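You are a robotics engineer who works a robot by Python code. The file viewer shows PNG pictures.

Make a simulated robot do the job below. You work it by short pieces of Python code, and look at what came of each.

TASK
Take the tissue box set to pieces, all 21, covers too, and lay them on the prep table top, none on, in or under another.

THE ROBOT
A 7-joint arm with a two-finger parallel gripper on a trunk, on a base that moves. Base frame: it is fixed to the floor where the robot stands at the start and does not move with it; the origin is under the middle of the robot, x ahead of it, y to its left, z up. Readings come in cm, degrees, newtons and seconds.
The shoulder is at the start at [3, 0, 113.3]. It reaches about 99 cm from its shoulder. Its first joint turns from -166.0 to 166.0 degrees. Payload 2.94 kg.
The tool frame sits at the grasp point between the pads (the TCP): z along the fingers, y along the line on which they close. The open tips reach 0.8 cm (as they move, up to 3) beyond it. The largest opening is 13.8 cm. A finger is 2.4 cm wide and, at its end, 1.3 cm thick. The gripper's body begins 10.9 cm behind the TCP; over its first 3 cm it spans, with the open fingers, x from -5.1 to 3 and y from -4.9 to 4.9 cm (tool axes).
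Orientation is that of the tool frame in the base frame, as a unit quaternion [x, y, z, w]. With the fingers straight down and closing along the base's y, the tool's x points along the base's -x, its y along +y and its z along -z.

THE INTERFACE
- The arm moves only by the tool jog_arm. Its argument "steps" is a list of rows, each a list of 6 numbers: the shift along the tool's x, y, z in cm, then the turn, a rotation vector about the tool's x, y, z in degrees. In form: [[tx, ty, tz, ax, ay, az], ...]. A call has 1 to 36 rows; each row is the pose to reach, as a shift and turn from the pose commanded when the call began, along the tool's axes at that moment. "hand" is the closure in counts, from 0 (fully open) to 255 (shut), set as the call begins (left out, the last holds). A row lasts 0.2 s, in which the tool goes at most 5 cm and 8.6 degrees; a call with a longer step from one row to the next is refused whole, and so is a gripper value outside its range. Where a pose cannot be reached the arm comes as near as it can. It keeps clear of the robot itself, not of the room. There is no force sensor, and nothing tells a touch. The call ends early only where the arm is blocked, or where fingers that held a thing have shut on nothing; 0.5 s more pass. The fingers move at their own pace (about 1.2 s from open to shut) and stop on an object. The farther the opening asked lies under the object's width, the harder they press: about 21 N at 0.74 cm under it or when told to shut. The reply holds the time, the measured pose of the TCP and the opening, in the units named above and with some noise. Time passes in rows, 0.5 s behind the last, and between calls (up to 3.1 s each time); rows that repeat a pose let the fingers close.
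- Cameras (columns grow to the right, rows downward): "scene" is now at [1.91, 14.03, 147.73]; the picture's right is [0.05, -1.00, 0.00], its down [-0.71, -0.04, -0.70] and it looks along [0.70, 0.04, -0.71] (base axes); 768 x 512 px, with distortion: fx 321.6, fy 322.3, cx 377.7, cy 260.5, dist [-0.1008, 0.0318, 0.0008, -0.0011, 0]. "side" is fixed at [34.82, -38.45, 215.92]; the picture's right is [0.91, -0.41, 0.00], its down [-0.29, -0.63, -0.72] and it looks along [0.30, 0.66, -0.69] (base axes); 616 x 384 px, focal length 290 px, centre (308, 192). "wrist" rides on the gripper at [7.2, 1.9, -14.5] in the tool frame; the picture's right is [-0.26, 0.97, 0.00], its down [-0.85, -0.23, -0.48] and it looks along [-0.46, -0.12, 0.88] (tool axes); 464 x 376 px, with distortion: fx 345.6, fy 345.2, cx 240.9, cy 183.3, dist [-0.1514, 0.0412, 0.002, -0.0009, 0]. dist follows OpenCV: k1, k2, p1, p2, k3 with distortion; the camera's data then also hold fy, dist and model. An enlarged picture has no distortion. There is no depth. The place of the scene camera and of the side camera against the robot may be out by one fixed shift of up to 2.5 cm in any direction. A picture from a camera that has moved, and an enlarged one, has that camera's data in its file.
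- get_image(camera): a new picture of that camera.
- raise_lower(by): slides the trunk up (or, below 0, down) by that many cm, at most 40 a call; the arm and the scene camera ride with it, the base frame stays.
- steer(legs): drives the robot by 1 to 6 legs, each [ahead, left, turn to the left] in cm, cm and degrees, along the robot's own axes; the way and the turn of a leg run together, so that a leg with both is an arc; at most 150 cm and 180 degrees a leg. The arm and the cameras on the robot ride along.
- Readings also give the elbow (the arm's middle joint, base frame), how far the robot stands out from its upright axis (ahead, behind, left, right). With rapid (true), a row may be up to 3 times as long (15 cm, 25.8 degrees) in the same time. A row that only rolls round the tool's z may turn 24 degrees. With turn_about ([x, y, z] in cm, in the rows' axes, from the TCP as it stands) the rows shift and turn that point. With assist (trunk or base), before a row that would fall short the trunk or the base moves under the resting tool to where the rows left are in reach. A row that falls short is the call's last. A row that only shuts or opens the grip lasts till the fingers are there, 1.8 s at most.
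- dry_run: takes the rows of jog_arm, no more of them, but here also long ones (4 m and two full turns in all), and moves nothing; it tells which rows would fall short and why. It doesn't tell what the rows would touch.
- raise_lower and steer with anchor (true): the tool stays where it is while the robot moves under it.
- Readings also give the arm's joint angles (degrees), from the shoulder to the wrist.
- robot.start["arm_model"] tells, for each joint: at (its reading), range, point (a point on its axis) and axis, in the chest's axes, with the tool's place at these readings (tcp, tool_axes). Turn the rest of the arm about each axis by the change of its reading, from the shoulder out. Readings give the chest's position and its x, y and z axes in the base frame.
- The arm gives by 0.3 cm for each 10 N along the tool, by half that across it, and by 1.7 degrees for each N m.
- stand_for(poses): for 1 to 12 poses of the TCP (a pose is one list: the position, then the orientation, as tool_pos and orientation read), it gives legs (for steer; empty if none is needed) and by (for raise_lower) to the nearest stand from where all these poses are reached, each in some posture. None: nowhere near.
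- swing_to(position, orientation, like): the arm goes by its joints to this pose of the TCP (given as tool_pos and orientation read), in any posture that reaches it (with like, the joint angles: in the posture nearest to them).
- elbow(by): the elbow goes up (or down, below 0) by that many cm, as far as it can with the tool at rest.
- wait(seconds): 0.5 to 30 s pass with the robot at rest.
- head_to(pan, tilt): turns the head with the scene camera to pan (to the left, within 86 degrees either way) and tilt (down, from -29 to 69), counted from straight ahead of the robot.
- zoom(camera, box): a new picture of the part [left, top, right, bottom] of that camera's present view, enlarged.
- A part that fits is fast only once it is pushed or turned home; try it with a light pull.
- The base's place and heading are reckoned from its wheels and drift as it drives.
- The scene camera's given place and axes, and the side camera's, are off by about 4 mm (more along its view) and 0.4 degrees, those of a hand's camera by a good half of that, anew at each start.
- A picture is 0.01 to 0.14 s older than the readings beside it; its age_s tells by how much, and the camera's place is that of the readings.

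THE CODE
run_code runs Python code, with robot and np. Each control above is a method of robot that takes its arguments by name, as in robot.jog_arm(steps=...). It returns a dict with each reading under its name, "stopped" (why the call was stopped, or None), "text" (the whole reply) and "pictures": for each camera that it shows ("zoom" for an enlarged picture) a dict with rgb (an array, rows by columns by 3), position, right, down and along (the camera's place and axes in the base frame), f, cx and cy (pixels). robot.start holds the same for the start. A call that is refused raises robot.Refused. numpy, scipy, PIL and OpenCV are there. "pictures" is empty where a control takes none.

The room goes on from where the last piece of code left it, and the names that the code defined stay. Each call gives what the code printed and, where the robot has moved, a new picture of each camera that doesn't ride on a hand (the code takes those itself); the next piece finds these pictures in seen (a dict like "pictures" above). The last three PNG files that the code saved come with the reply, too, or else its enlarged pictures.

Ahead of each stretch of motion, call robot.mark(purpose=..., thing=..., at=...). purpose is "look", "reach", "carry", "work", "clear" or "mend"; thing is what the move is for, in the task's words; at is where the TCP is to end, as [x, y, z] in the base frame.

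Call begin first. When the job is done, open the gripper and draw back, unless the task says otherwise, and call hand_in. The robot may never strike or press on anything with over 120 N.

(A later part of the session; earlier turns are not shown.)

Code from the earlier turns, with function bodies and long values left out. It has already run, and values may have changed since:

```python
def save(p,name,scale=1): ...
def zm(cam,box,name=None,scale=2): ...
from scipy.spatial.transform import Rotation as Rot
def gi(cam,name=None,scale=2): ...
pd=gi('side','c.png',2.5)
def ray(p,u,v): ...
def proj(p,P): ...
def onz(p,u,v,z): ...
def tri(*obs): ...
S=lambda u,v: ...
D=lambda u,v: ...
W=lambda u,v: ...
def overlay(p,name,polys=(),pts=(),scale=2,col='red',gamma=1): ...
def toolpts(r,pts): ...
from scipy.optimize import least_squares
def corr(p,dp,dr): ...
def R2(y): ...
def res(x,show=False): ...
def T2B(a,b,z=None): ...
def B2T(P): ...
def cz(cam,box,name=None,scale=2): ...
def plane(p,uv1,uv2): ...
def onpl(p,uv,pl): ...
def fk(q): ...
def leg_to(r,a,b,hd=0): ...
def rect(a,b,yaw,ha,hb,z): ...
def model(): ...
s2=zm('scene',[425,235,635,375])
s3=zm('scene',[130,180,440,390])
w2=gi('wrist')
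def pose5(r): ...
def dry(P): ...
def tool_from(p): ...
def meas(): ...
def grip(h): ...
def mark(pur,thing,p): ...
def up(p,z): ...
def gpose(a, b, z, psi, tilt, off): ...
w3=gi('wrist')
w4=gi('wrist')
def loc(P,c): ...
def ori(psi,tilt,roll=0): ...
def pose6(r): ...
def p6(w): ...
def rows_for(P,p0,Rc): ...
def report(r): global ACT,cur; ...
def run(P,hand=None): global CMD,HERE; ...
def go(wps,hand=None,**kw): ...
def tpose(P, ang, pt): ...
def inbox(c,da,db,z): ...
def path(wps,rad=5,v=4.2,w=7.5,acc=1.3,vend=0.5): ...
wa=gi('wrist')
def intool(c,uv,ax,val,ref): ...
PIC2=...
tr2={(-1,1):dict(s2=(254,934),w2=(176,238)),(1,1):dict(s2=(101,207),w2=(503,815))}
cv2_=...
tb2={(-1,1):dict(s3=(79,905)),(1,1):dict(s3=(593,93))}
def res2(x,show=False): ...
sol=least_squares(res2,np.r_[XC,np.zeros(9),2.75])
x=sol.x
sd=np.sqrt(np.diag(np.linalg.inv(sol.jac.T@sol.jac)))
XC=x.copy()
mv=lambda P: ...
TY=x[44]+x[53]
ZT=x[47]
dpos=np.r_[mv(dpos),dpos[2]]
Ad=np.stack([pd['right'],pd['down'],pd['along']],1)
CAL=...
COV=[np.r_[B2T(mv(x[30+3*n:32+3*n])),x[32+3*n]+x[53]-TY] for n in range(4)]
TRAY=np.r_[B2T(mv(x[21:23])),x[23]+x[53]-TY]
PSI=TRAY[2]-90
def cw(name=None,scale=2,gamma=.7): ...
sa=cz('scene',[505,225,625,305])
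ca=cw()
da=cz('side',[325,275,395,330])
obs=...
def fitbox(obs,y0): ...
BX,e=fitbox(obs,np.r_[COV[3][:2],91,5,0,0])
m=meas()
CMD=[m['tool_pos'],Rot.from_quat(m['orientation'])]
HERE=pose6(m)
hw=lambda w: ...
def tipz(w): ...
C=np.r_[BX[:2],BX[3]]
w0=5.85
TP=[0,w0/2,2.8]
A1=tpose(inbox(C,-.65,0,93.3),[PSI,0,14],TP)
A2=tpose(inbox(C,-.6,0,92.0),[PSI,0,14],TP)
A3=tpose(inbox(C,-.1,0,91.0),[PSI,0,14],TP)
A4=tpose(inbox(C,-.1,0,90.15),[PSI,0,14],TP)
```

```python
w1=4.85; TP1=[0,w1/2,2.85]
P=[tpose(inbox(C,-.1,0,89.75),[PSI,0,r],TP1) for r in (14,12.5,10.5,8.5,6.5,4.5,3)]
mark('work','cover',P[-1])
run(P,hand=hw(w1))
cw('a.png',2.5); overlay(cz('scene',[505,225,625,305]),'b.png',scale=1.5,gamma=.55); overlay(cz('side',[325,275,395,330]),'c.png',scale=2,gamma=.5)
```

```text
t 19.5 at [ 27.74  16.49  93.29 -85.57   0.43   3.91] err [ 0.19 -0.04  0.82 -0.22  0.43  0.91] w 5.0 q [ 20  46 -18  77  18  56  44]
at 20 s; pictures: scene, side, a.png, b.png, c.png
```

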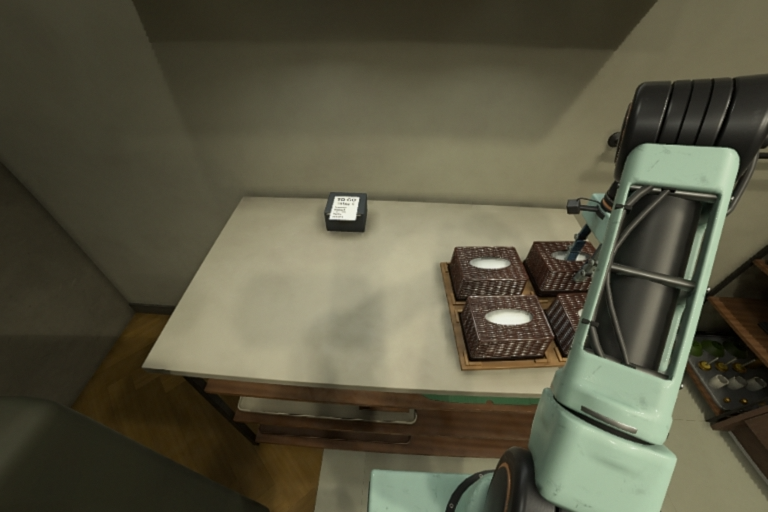

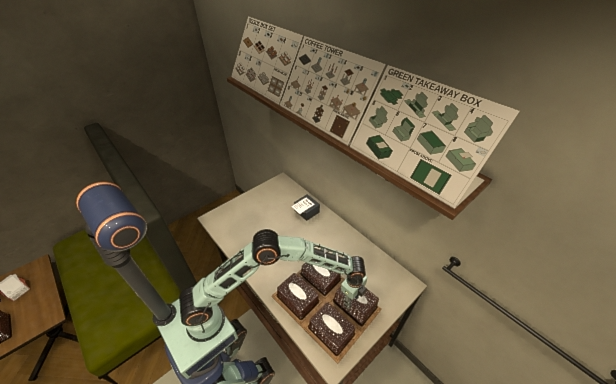

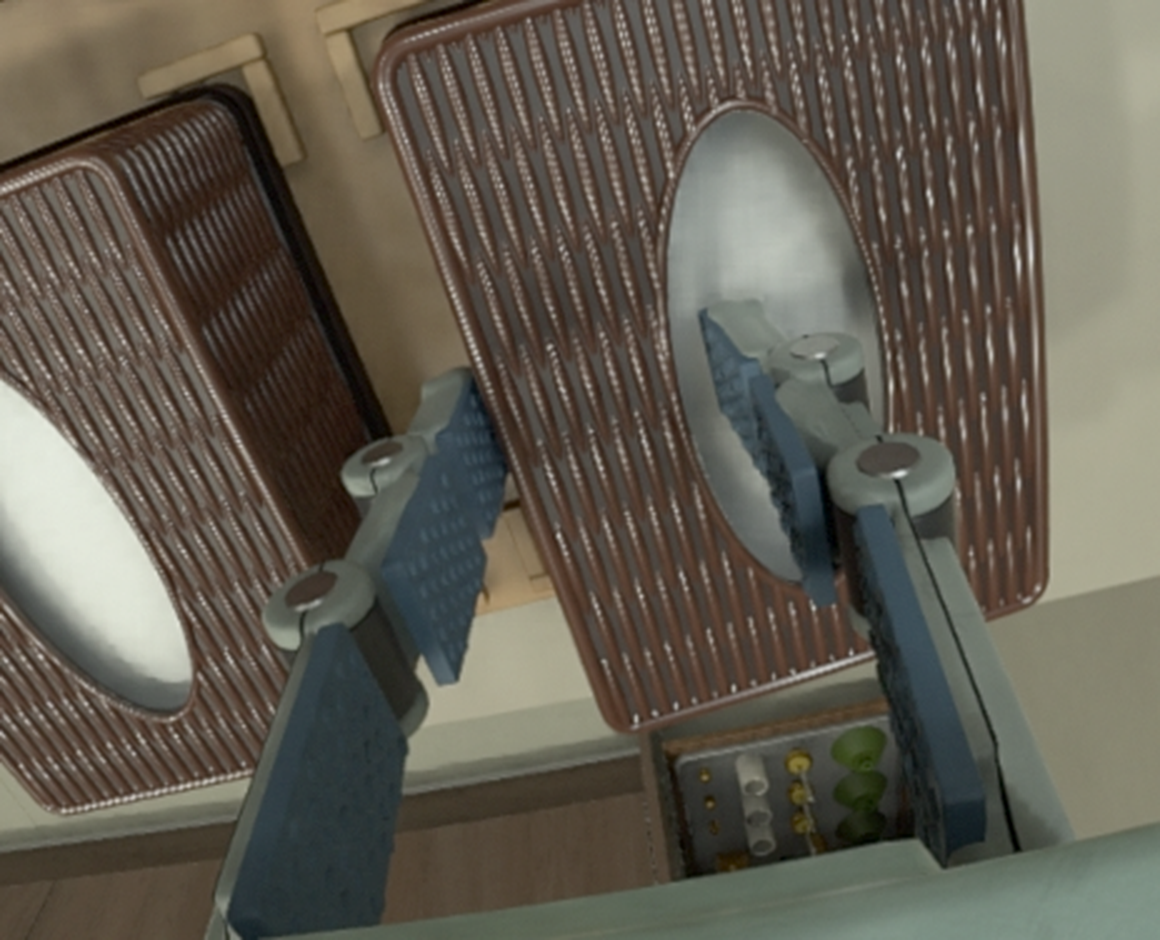

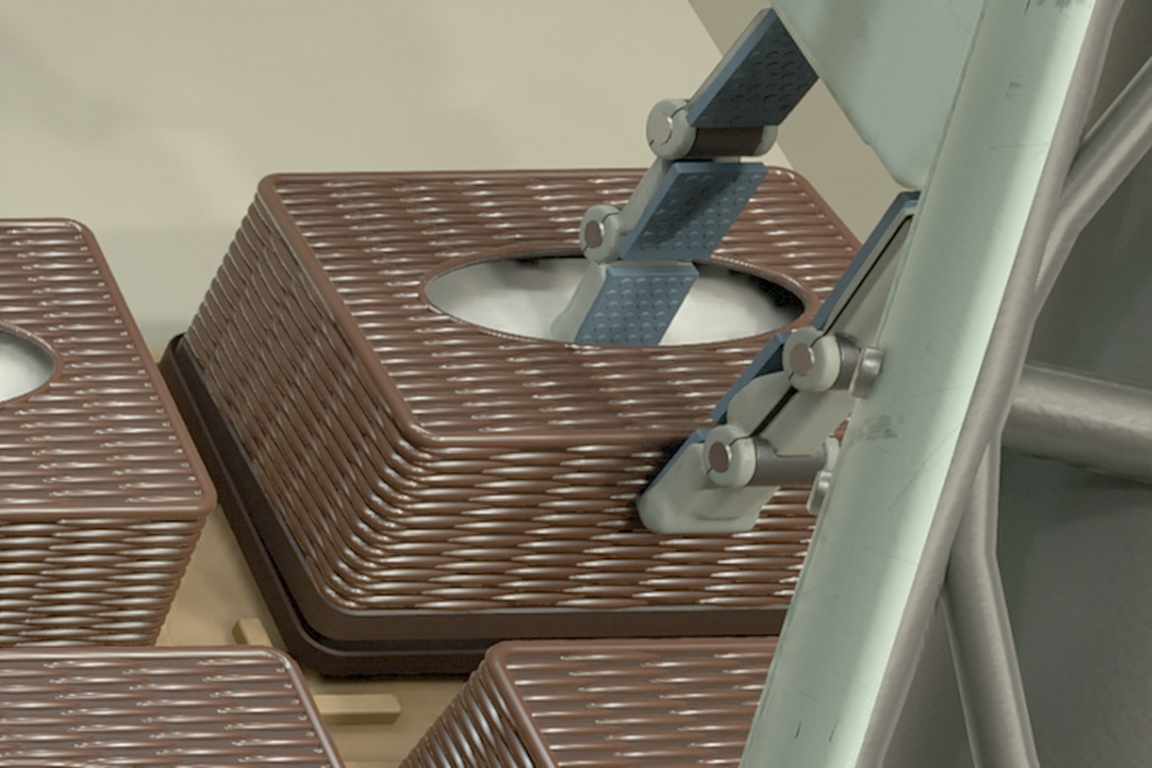

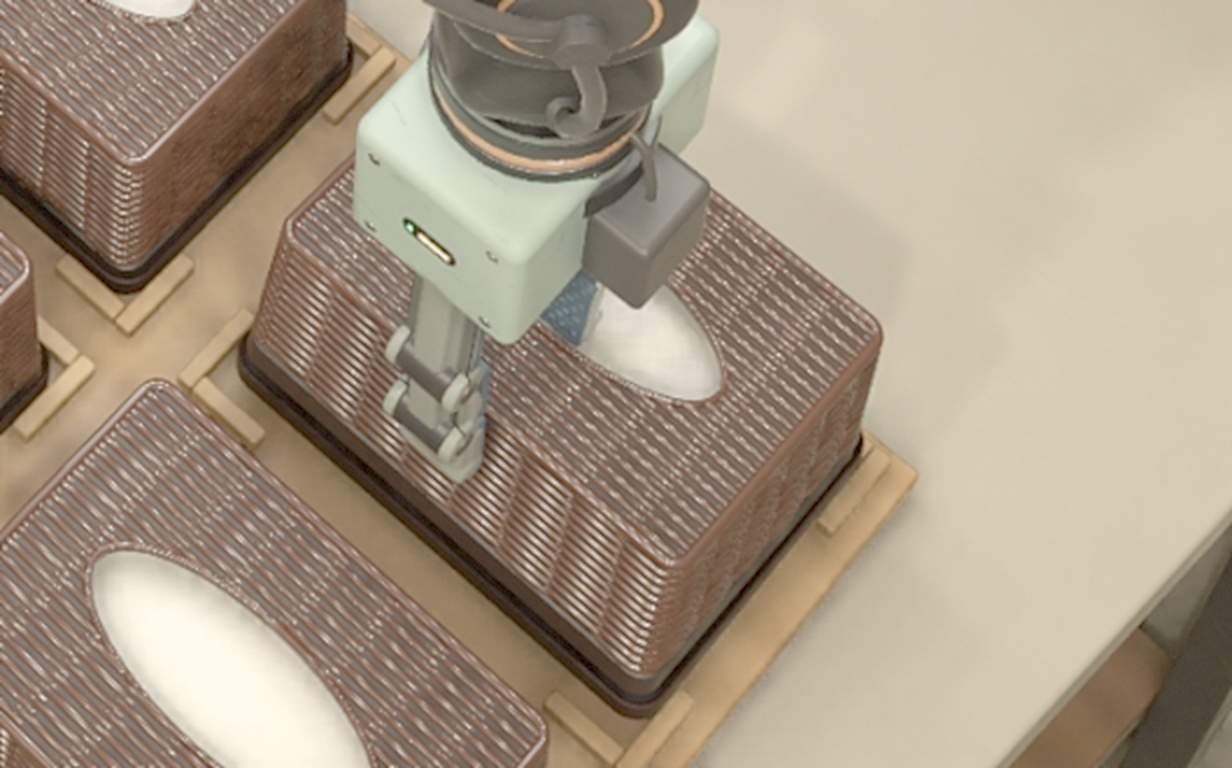

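```python
B1=tpose(inbox(C,-.1,0,90.8),[PSI,0,4],TP1); B2=tpose(inbox(C,-1.35,0,91.0),[PSI,0,4],TP1); B3=tpose(inbox(C,-1.35,0,93.3),[PSI,0,3],TP1)
mark('clear','cover',B3)
go([B1,B2,B3],rad=.4,v=.7)
G=gpose(C[0]+.2,C[1]-.1,89.3,PSI,35,.45)
mark('reach','cover',G)
go([up(G,95)],hand=0)
ca=cw(); overlay(ca,'a.png',[rect(*C,XC[27],XC[28],91.55)],scale=2.5,gamma=.7); da=cz('side',[325,275,395,330]); overlay(da,'c.png',[rect(*C,XC[27],XC[28],91.55)],scale=2,gamma=.5)
```

```text
t 21.4 at [ 26.33  16.42  96.06 -85.67   0.16   3.2 ] err [ 0.02 -0.01  0.04 -0.32  0.16  0.2 ] w 4.84 q [ 20  43 -18  78  17  58  44]
t 24.0 at [ 30.43  16.84  94.87 -85.25  34.75   0.02] err [ 0.03 -0.06 -0.13  0.1  -0.25  0.02] w 13.73 q [-11  50 -41  87  -4  38  75]
at 24 s; pictures: scene, side, a.png, c.png
```

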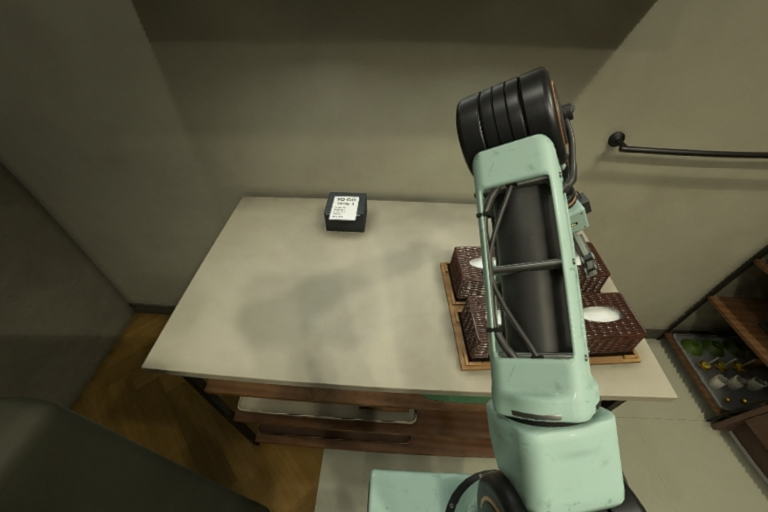

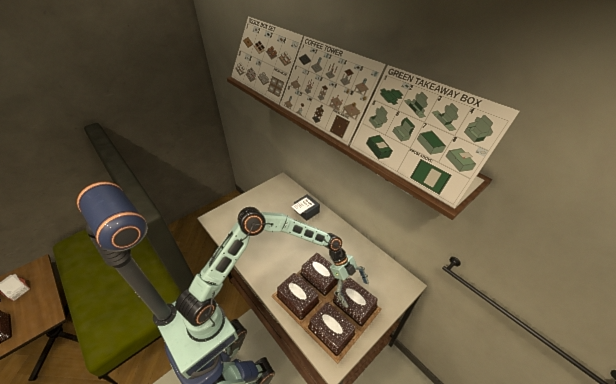

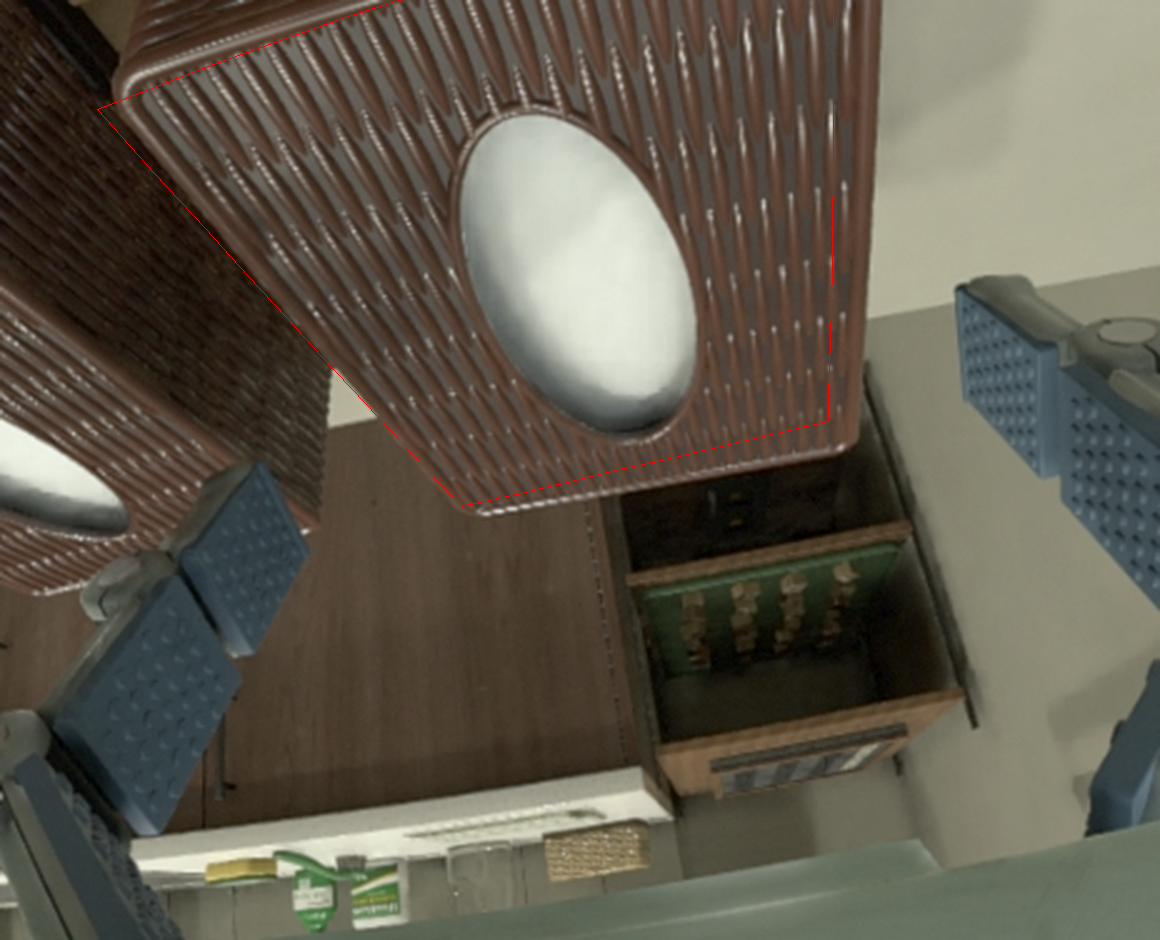

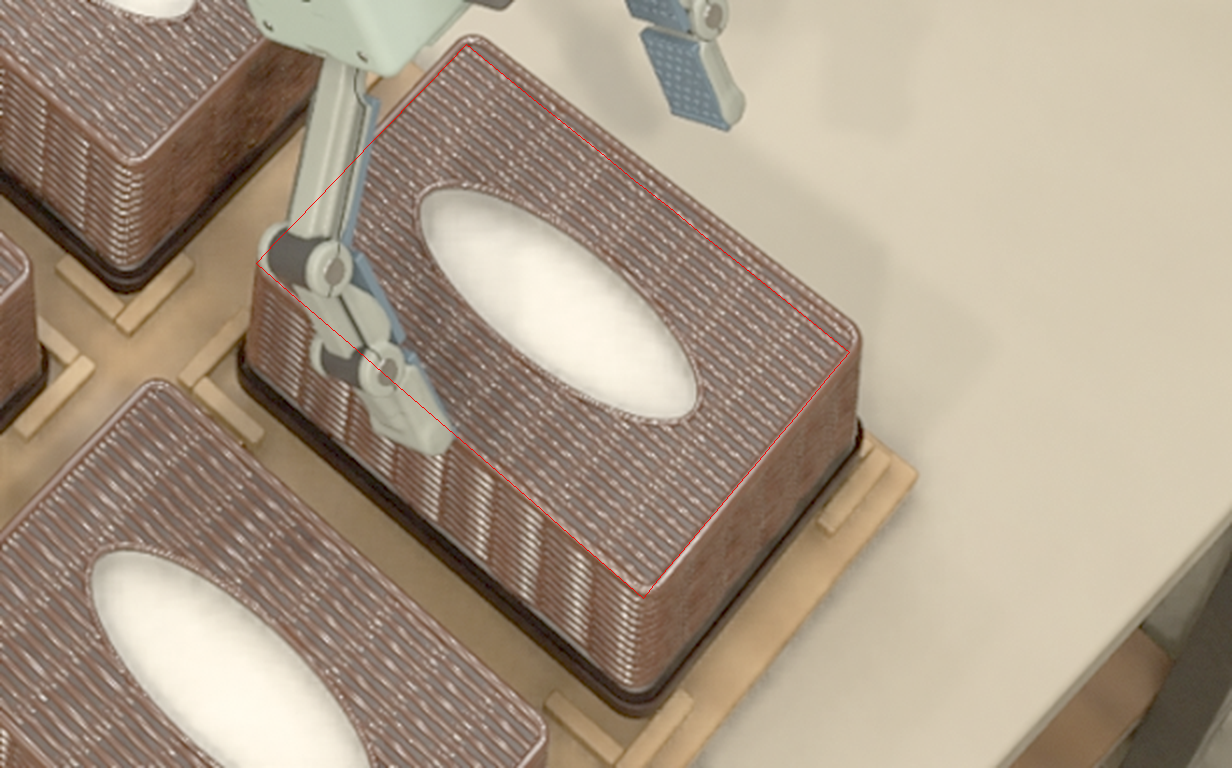

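```python
obs=[((-1,1),ca,2.5,(128,85)),((-1,-1),ca,2.5,(474,511)),((1,-1),ca,2.5,(849,447)),((1,1),da,2,(470,38)),((-1,-1),da,2,(645,593)),((1,-1),da,2,(856,333))]
BX,e=fitbox(obs,BX); print(BX,e)
G=gpose(BX[0]+.05,BX[1],89.3,PSI,35,.45)
go([G]); grip(hw(11.4))
Pl=gpose(49,8.7,87.2,0,35,.45)
mark('carry','cover',Pl)
go([up(G,G[2]+2.5)],acc=.6)
cw('a.png'); overlay(cz('side',[325,270,395,330]),'c.png',scale=2,gamma=.6)
```

```text
[30.51 16.71 91.73  4.63 -2.56 -4.  ] [-4.23 -1.97 -1.32 -1.03 -2.53  0.17  2.99 -0.66  6.76 -2.41  3.85  0.54]
t 25.2 at [ 30.41  16.83  89.54 -85.31  34.84   0.  ] err [-0.12 -0.14 -0.13  0.03 -0.16  0.  ] w 13.73 q [-10  56 -39  87  -3  34  77]
t 26.3 at [ 30.42  16.85  89.57 -85.29  34.84   0.07] err [-0.12 -0.12 -0.09  0.06 -0.16  0.07] w 11.9 q [-10  56 -39  87  -3  34  77]
t 27.3 at [ 30.64  16.85  92.   -85.39  34.74   0.05] err [ 0.1  -0.12 -0.17 -0.04 -0.26  0.05] w 11.9 q [-11  54 -40  87  -3  36  76]
at 27 s; pictures: scene, side, a.png, c.png
```

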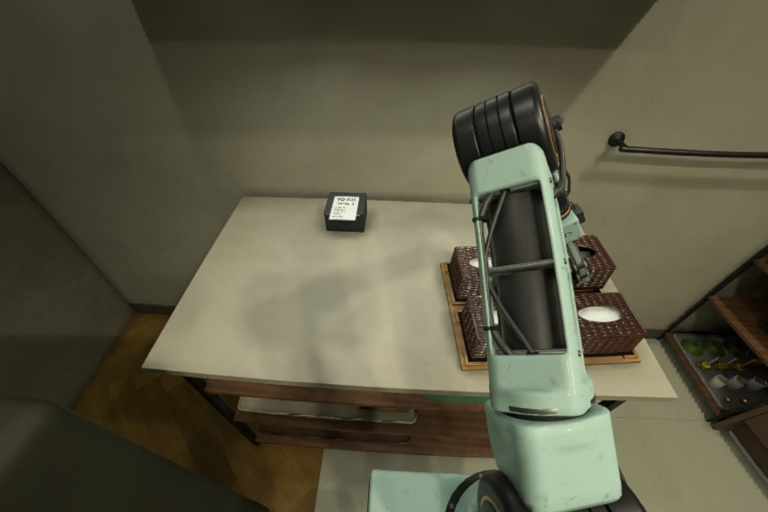

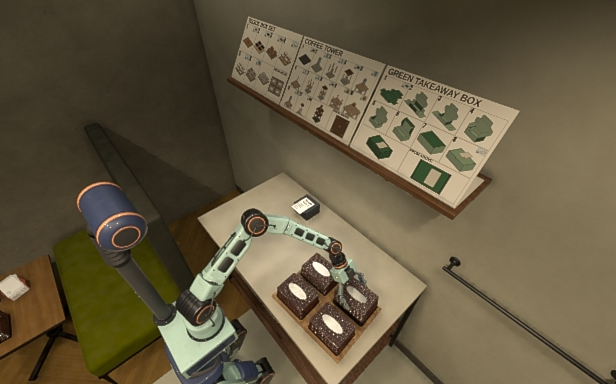

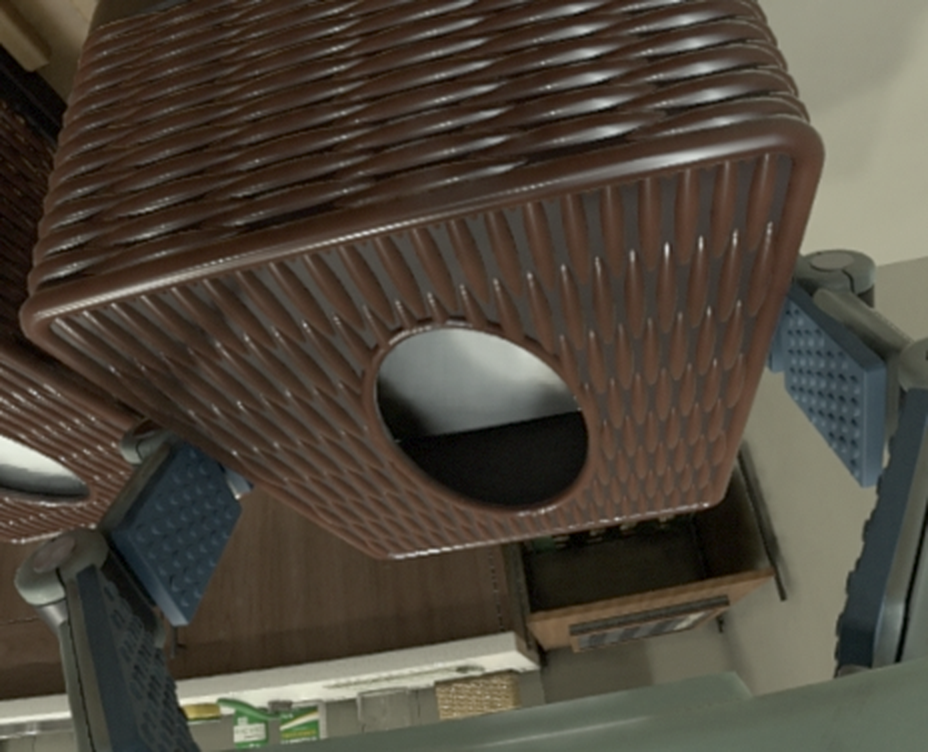

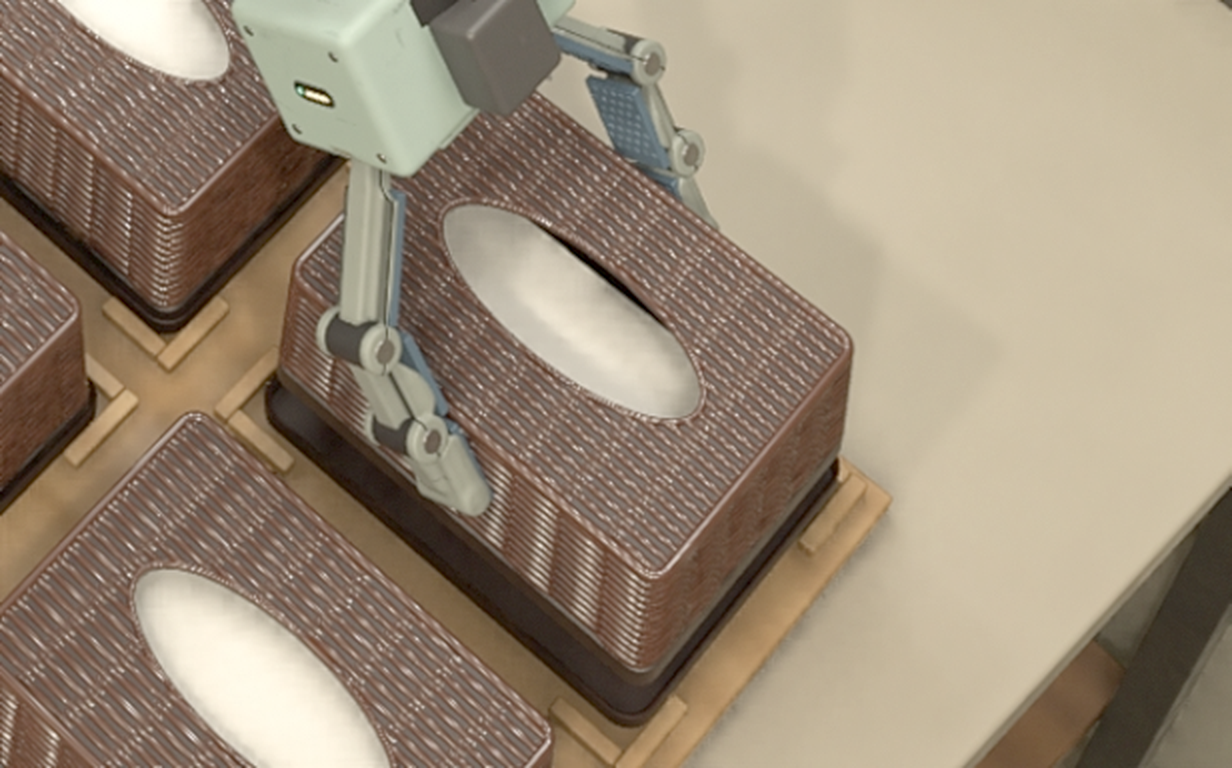

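```python
ca=cw(); da=cz('side',[325,270,395,330])
obs=[((-1,1),ca,2,(33,320)),((1,1),ca,2,(808,135)),((-1,-1),ca,2,(385,556)),((1,-1),ca,2,(721,502)),((-1,-1),da,2,(654,572)),((1,-1),da,2,(848,341)),((-1,1),da,2,(298,263))]
BX,e=fitbox(obs,BX); print(BX,e)
Rb=Rot.from_euler('ZXY',BX[3:6],degrees=True)
for h in(7.2,7.6,8): print(h,proj(da,T2B(*(BX[:3]+Rb.apply([-5.5,-7.8,-h]))))*2)
tl=35+BX[4]
Pl=gpose(49,8.7,ZT+7.6-2.4+.7,0,tl,.45)
mark('carry','cover',Pl)
go([up(G,101.5),up(Pl,100.5),Pl],rad=[2.5,4])
cw('a.png'); db=cz('side',[355,270,425,330]); overlay(db,'c.png',scale=2,gamma=.6)
overlay(cz('side',[315,270,395,335]),'b.png',scale=2,gamma=.7)
```

```text
[30.53 16.72 94.28  4.34 -1.8  -2.16] [-2.23 -0.25  2.89 -0.7   0.36  0.86 -6.45 -0.95  3.43 -0.95  3.08 -1.6  -0.68  4.72]
7.2 [[640.9  663.21]]
7.6 [[640.01 667.99]]
8 [[639.12 672.76]]
t 31.6 at [48.58  8.97 88.09 -0.13 32.73  0.18] err [-0.17  0.27 -0.26 -0.13 -0.48  0.18] w 11.9 q [ 38  78  19  31   1  46 -38]
at 32 s; pictures: scene, side, a.png, c.png, b.png
```

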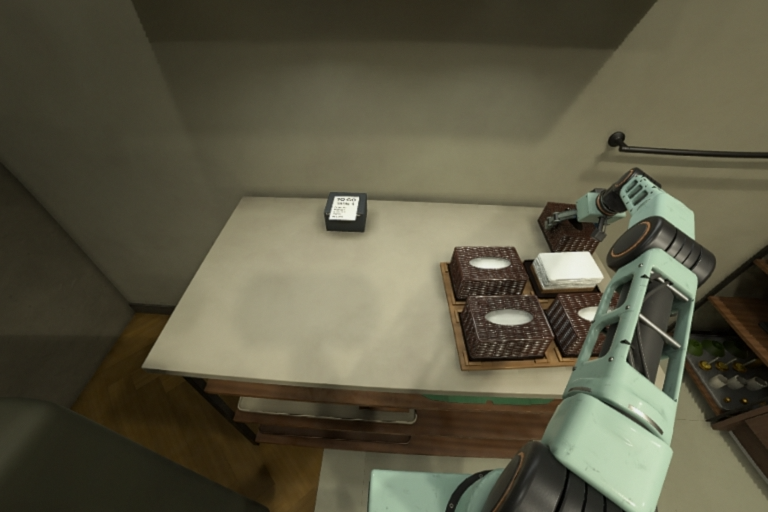

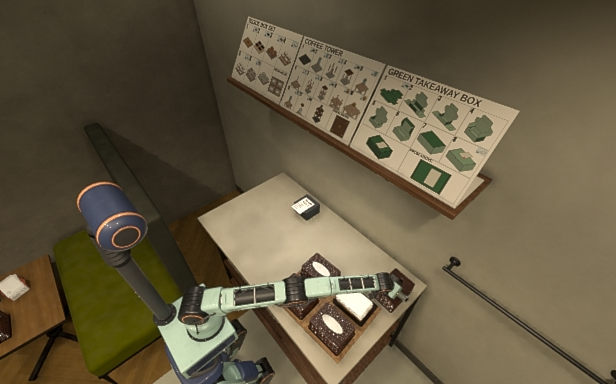

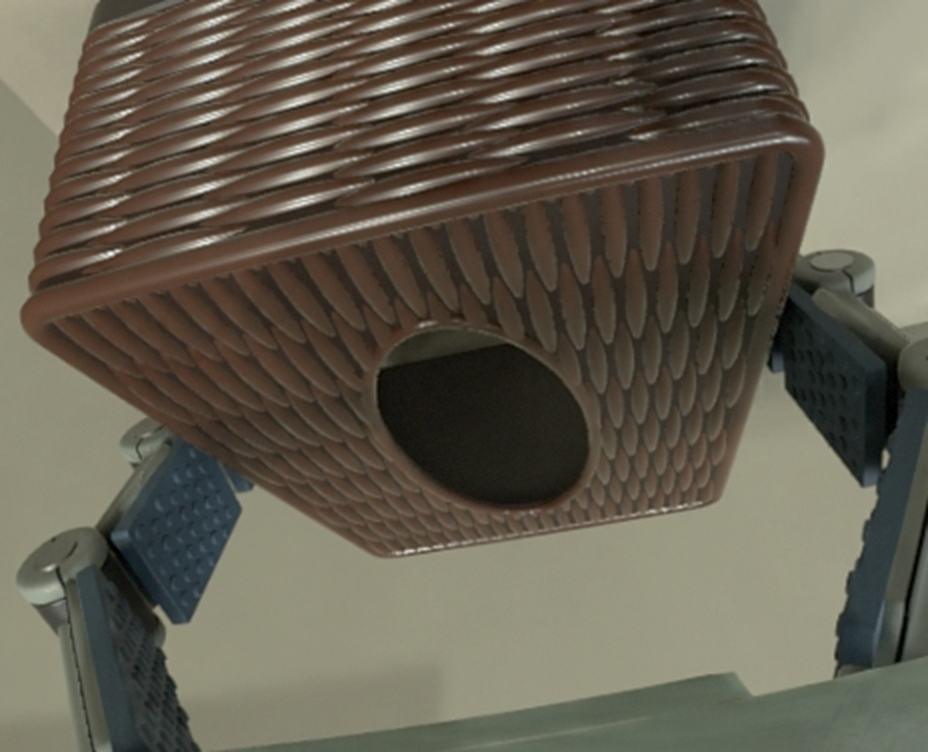

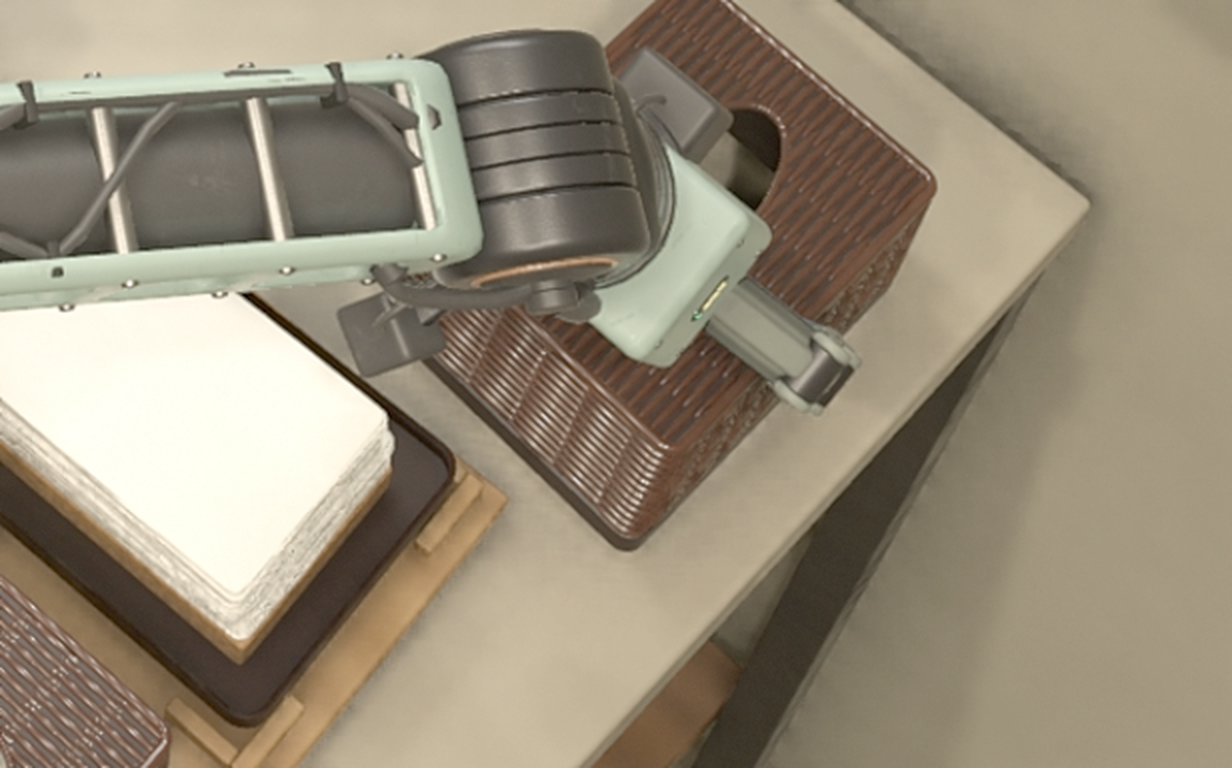

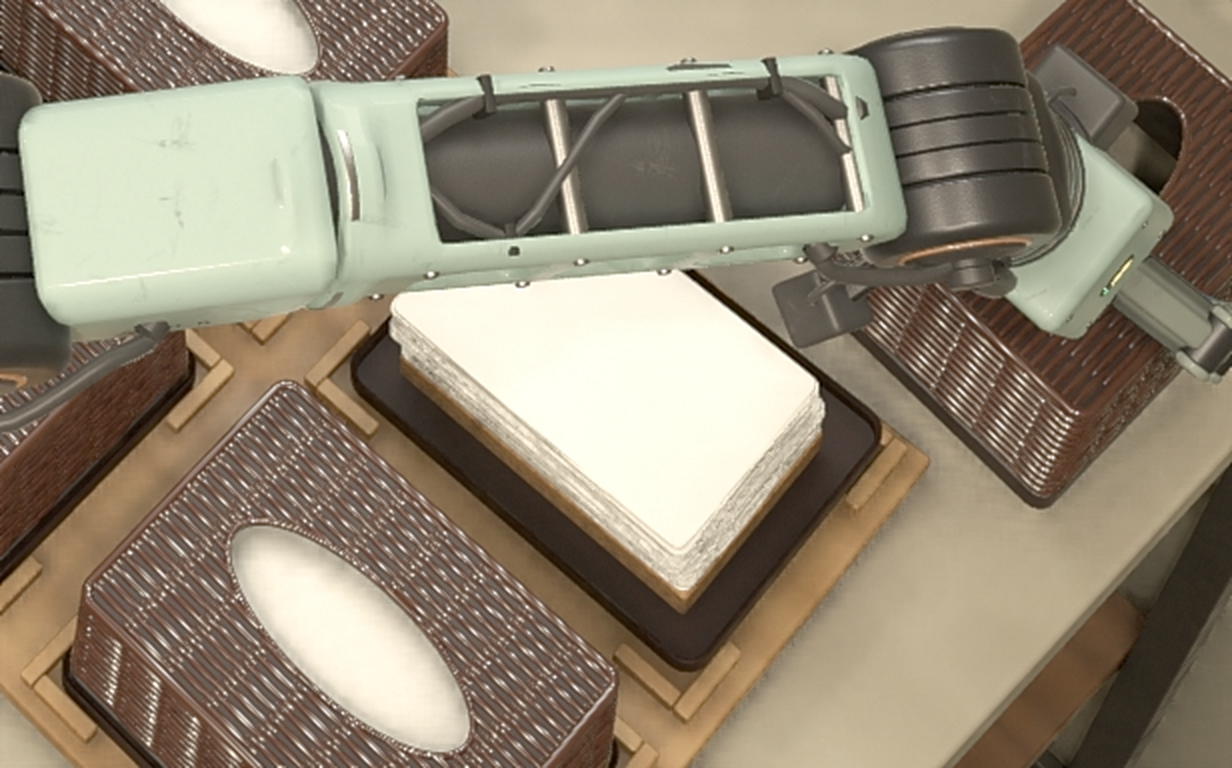

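```python
Pl2=up(Pl,Pl[2]-.65)
go([Pl2],acc=.3,vend=.25)
ca=cw('a.png')
mark('clear','cover',up(Pl,96))
grip(hw(13.2))
go([up(Pl,93.5)+[-1,0,0,0,0]])
def pry_poses(C,zp=90.0):
    w0=5.85; TP=[0,w0/2,2.8]; ps=C[2]-90
    return [tpose(inbox(C,a,0,zp+dz),[ps,0,14],TP) for a,dz in[(-.75,4),(-.75,1.3),(-.25,.35),(-.25,-.6)]]
C=COV[2]; A=pry_poses(C)
mark('reach','cover',A[-1])
go([np.r_[42,16,100,-20,26,3],np.r_[A[0][:2]+[2,-2],99.5,-78,3,13],A[0]],hand=hw(5.85),rad=6)
ca=cw(); overlay(ca,'b.png',model(),scale=2,gamma=.7)
overlay(cz('side',[300,250,430,340]),'c.png',scale=2)
```

```text
t 32.3 at [48.5   8.63 87.52 -0.18 32.92  0.09] err [-0.26 -0.07 -0.19 -0.18 -0.28  0.09] w 11.9 q [ 38  78  19  30   1  45 -38]
t 33.1 at [48.52  8.7  87.55 -0.15 33.36  0.17] err [-0.23 -0.   -0.15 -0.15  0.16  0.17] w 13.25 q [ 38  78  20  31   1  44 -39]
t 34.3 at [47.56  8.84 93.27 -0.19 32.93  0.02] err [-0.2   0.14 -0.23 -0.19 -0.27  0.02] w 13.25 q [ 40  70  19  38   1  46 -37]
t 37.9 at [ 24.46  37.22  95.96 -85.67  -0.1   13.76] err [ 0.03 -0.09 -0.05 -0.11 -0.1  -0.24] w 5.88 q [  7  23  -7 112  13  32  62]
at 38 s; pictures: scene, side, a.png, b.png, c.png
```

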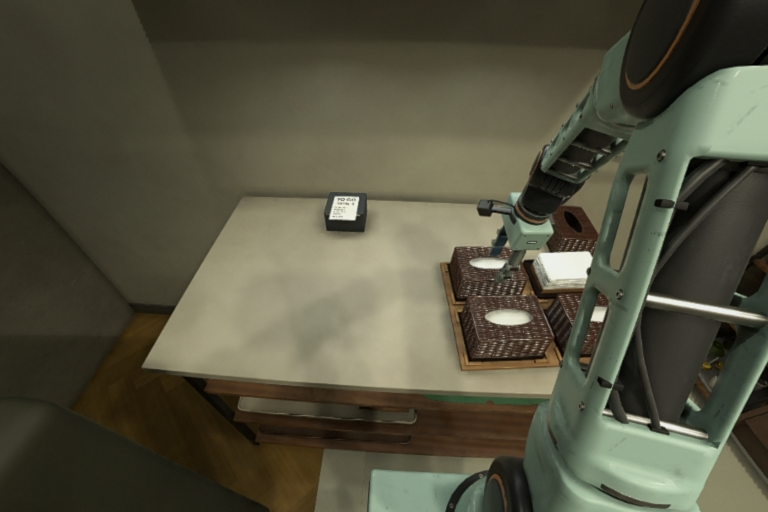

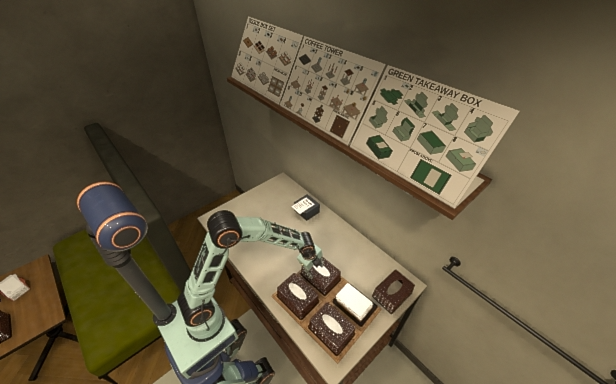

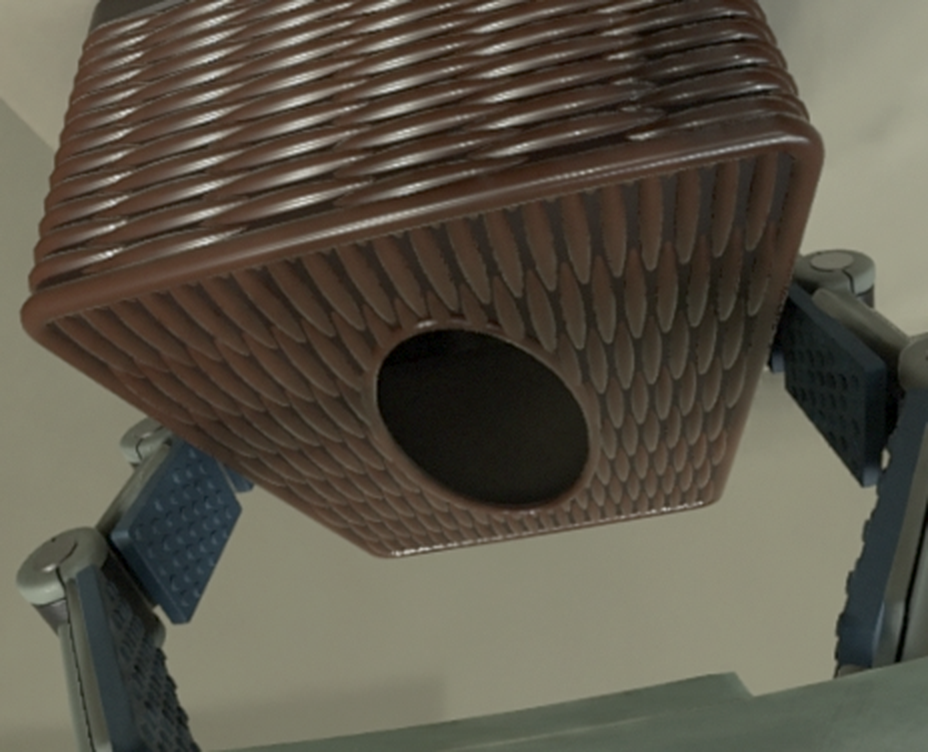

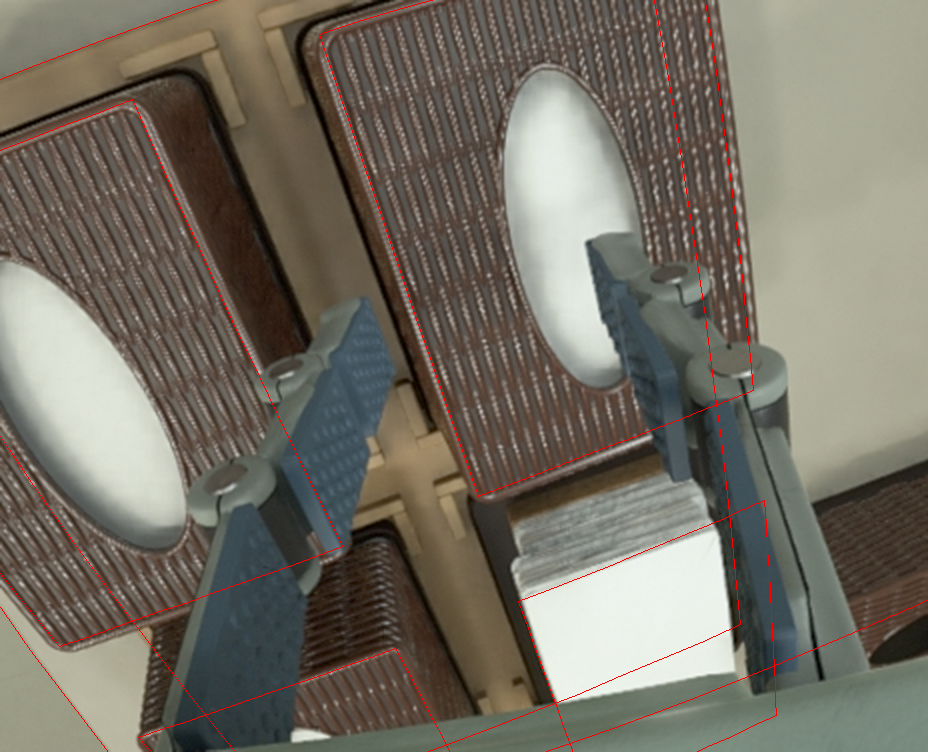

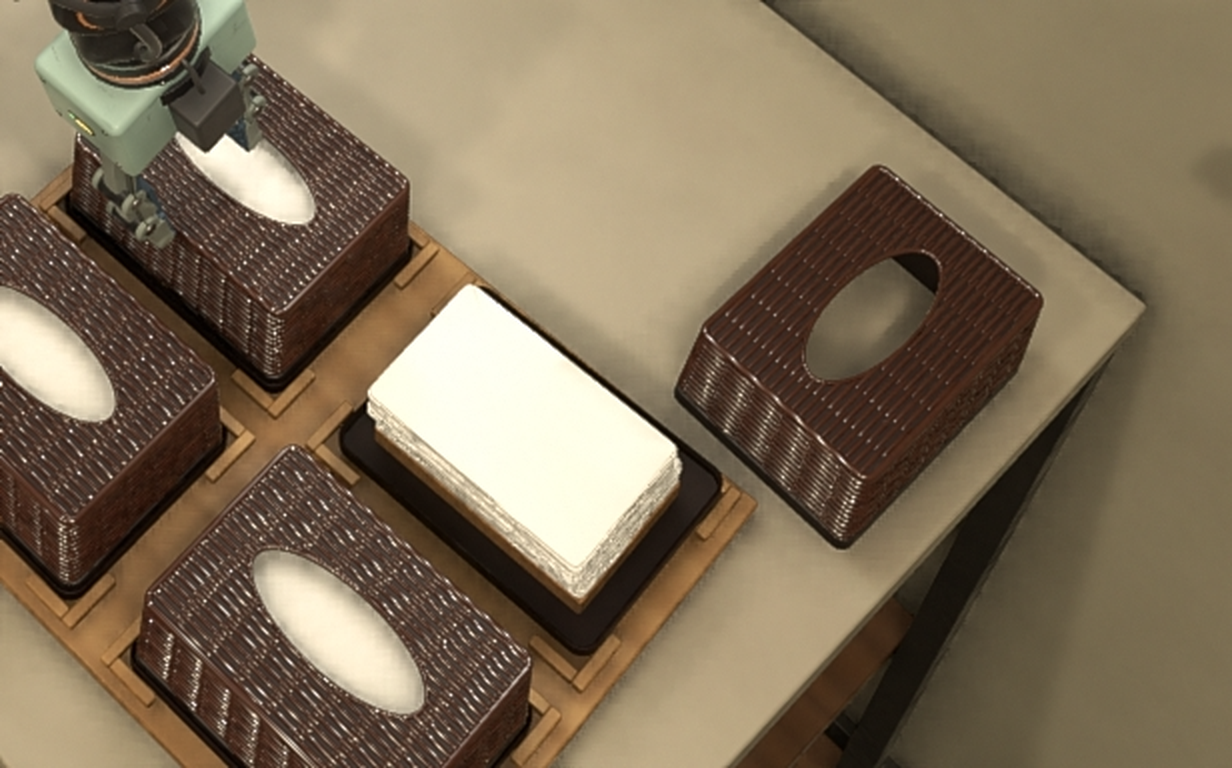

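```python
def pry(C,zp=89.97):
    A=pry_poses(C,zp); ps=C[2]-90
    mark('reach','cover',A[-1]); go(A[1:],rad=.5,v=.9,vend=.25)
    w1=4.95; TP1=[0,w1/2,2.85]
    P=[tpose(inbox(C,-.25,0,zp-.9),[ps,0,r],TP1) for r in (14,12.5,10.5,8.5,6.5,5)]
    mark('work','cover',P[-1]); run(P,hand=hw(w1))
pry(C)
ca=cw(); overlay(ca,'a.png',[rect(*C,XC[27],XC[28],XC[29])],scale=2,gamma=.7)
overlay(cz('side',[290,245,360,300]),'b.png',scale=1.5,gamma=.55)
```

```text
t 39.6 at [ 25.1   37.44  91.9  -85.58   0.02  14.82] err [ 0.17  0.09  0.52 -0.02  0.02  0.82] w 6.01 q [  9  28  -5 113  16  25  59]
t 41.1 at [ 25.86  37.33  92.41 -85.64  -0.02   6.15] err [ 0.13 -0.07  0.72 -0.08 -0.02  1.15] w 5.23 q [  4  33 -10 103  11  40  66]
at 41 s; pictures: scene, side, a.png, b.png
```

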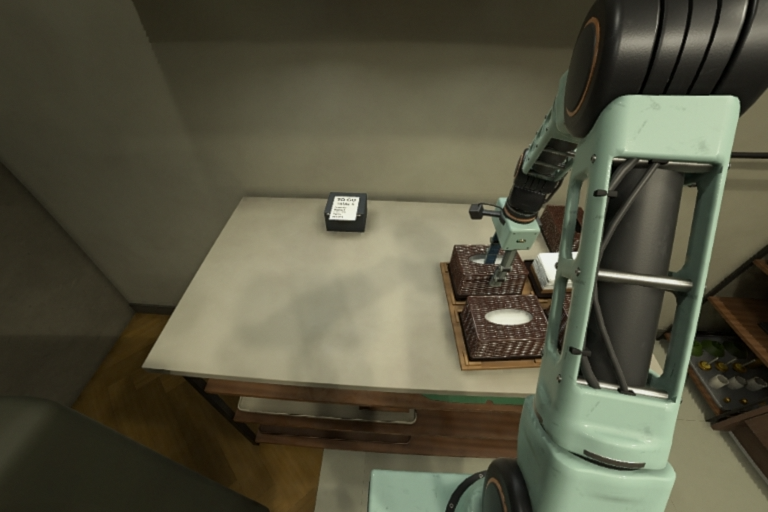

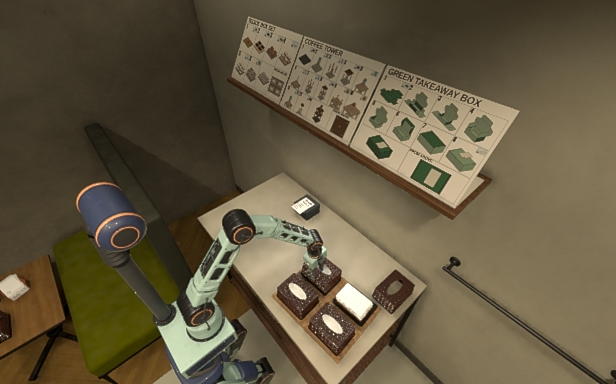

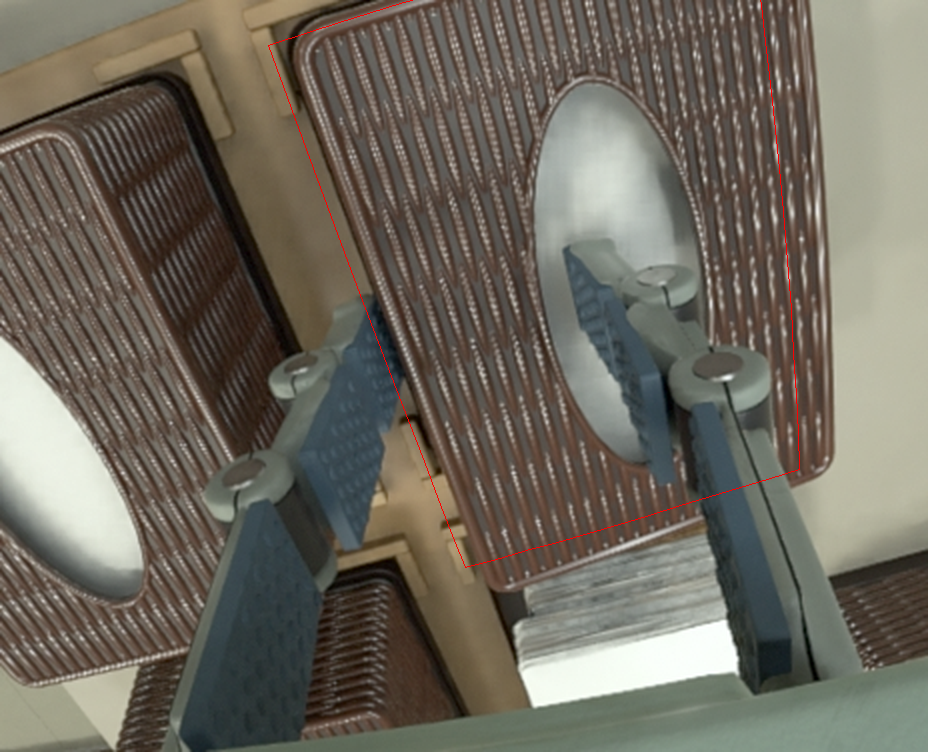

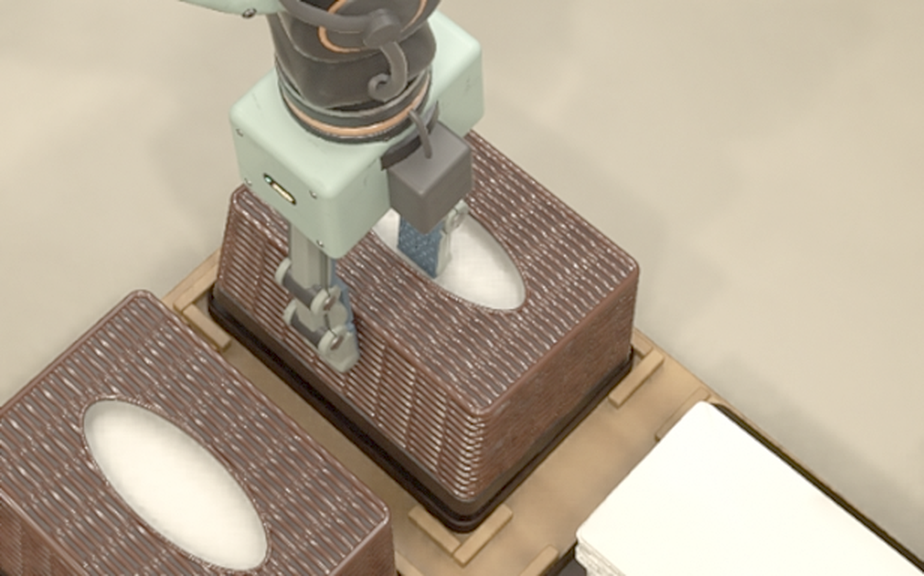

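```python
def cover_away(C,pa,pb,zp=89.97):
    ps=C[2]-90; TP1=[0,4.95/2,2.85]
    B=[tpose(inbox(C,a,0,zp+dz),[ps,0,r],TP1) for a,dz,r in[(-.25,.15,6),(-1.3,.3,6),(-1.35,2.8,4)]]
    mark('clear','cover',B[-1]); go(B,rad=.4,v=.8)
    G=gpose(C[0],C[1],88.65,ps,35,.45)
    mark('reach','cover',G); go([up(G,95.2)+[0,0,0,0,-3],G],hand=0,rad=1.5)
    r=grip(hw(11.4)); assert 11.7<r['grip_width']<12.1
    Pl=gpose(pa,pb,88.65-1.2,0,35,.45)
    mark('carry','cover',Pl); go([up(G,101),up(Pl,101),Pl],rad=[2.5,3],vend=.25)
    cw('a.png')
    mark('clear','cover',up(Pl,94)); grip(hw(13.0)); go([up(Pl,93.5)+[-1,0,0,0,0]])
cover_away(COV[2],49,23.9)
C=COV[1]; A=pry_poses(C)
mark('reach','cover',A[-1])
go([np.r_[41,23,99.5,-20,26,3],np.r_[A[0][:2]+[3,1],99.5,-78,3,13],A[0]],hand=hw(5.85),rad=6)
ca=cw(); overlay(ca,'b.png',model(),scale=2,gamma=.7)
overlay(cz('side',[280,235,430,345]),'c.png',scale=2)
```

```text
t 42.8 at [ 24.61  37.38  95.41 -85.66   0.06   3.88] err [-0.07  0.05 -0.04 -0.1   0.06 -0.12] w 5.01 q [  2  29 -12 102   9  46  67]
t 45.1 at [ 28.7   38.03  89.   -85.7   34.99  -0.22] err [ 0.04  0.14 -0.02 -0.14 -0.01 -0.22] w 13.81 q [-28  50 -30  94 -19  44 107]
t 46.2 at [ 28.69  37.93  88.97 -85.57  34.92  -0.19] err [ 0.03  0.03 -0.05 -0.01 -0.08 -0.19] w 11.86 q [-28  50 -30  95 -19  44 107]
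t 50.9 at [48.56 24.06 87.76  0.11 34.97 -0.1 ] err [-0.19  0.16 -0.06  0.11 -0.03 -0.1 ] w 11.86 q [ 35  62  25  68 -17  21 -15]
t 51.7 at [48.57 24.05 87.77  0.1  34.97 -0.1 ] err [-0.18  0.15 -0.05  0.1  -0.03 -0.1 ] w 12.99 q [ 35  62  25  68 -17  21 -15]
t 52.9 at [47.48 24.04 93.48  0.04 34.99 -0.12] err [-0.26  0.14 -0.02  0.04 -0.01 -0.12] w 12.99 q [ 37  55  26  72 -16  24 -14]
t 56.7 at [ 10.23  15.19  95.95 -85.53  -0.27  13.96] err [ 0.05  0.13 -0.06  0.06 -0.27 -0.04] w 5.83 q [ 55  22   8 114  14  36  27]
at 57 s; pictures: scene, side, a.png, b.png, c.png
```

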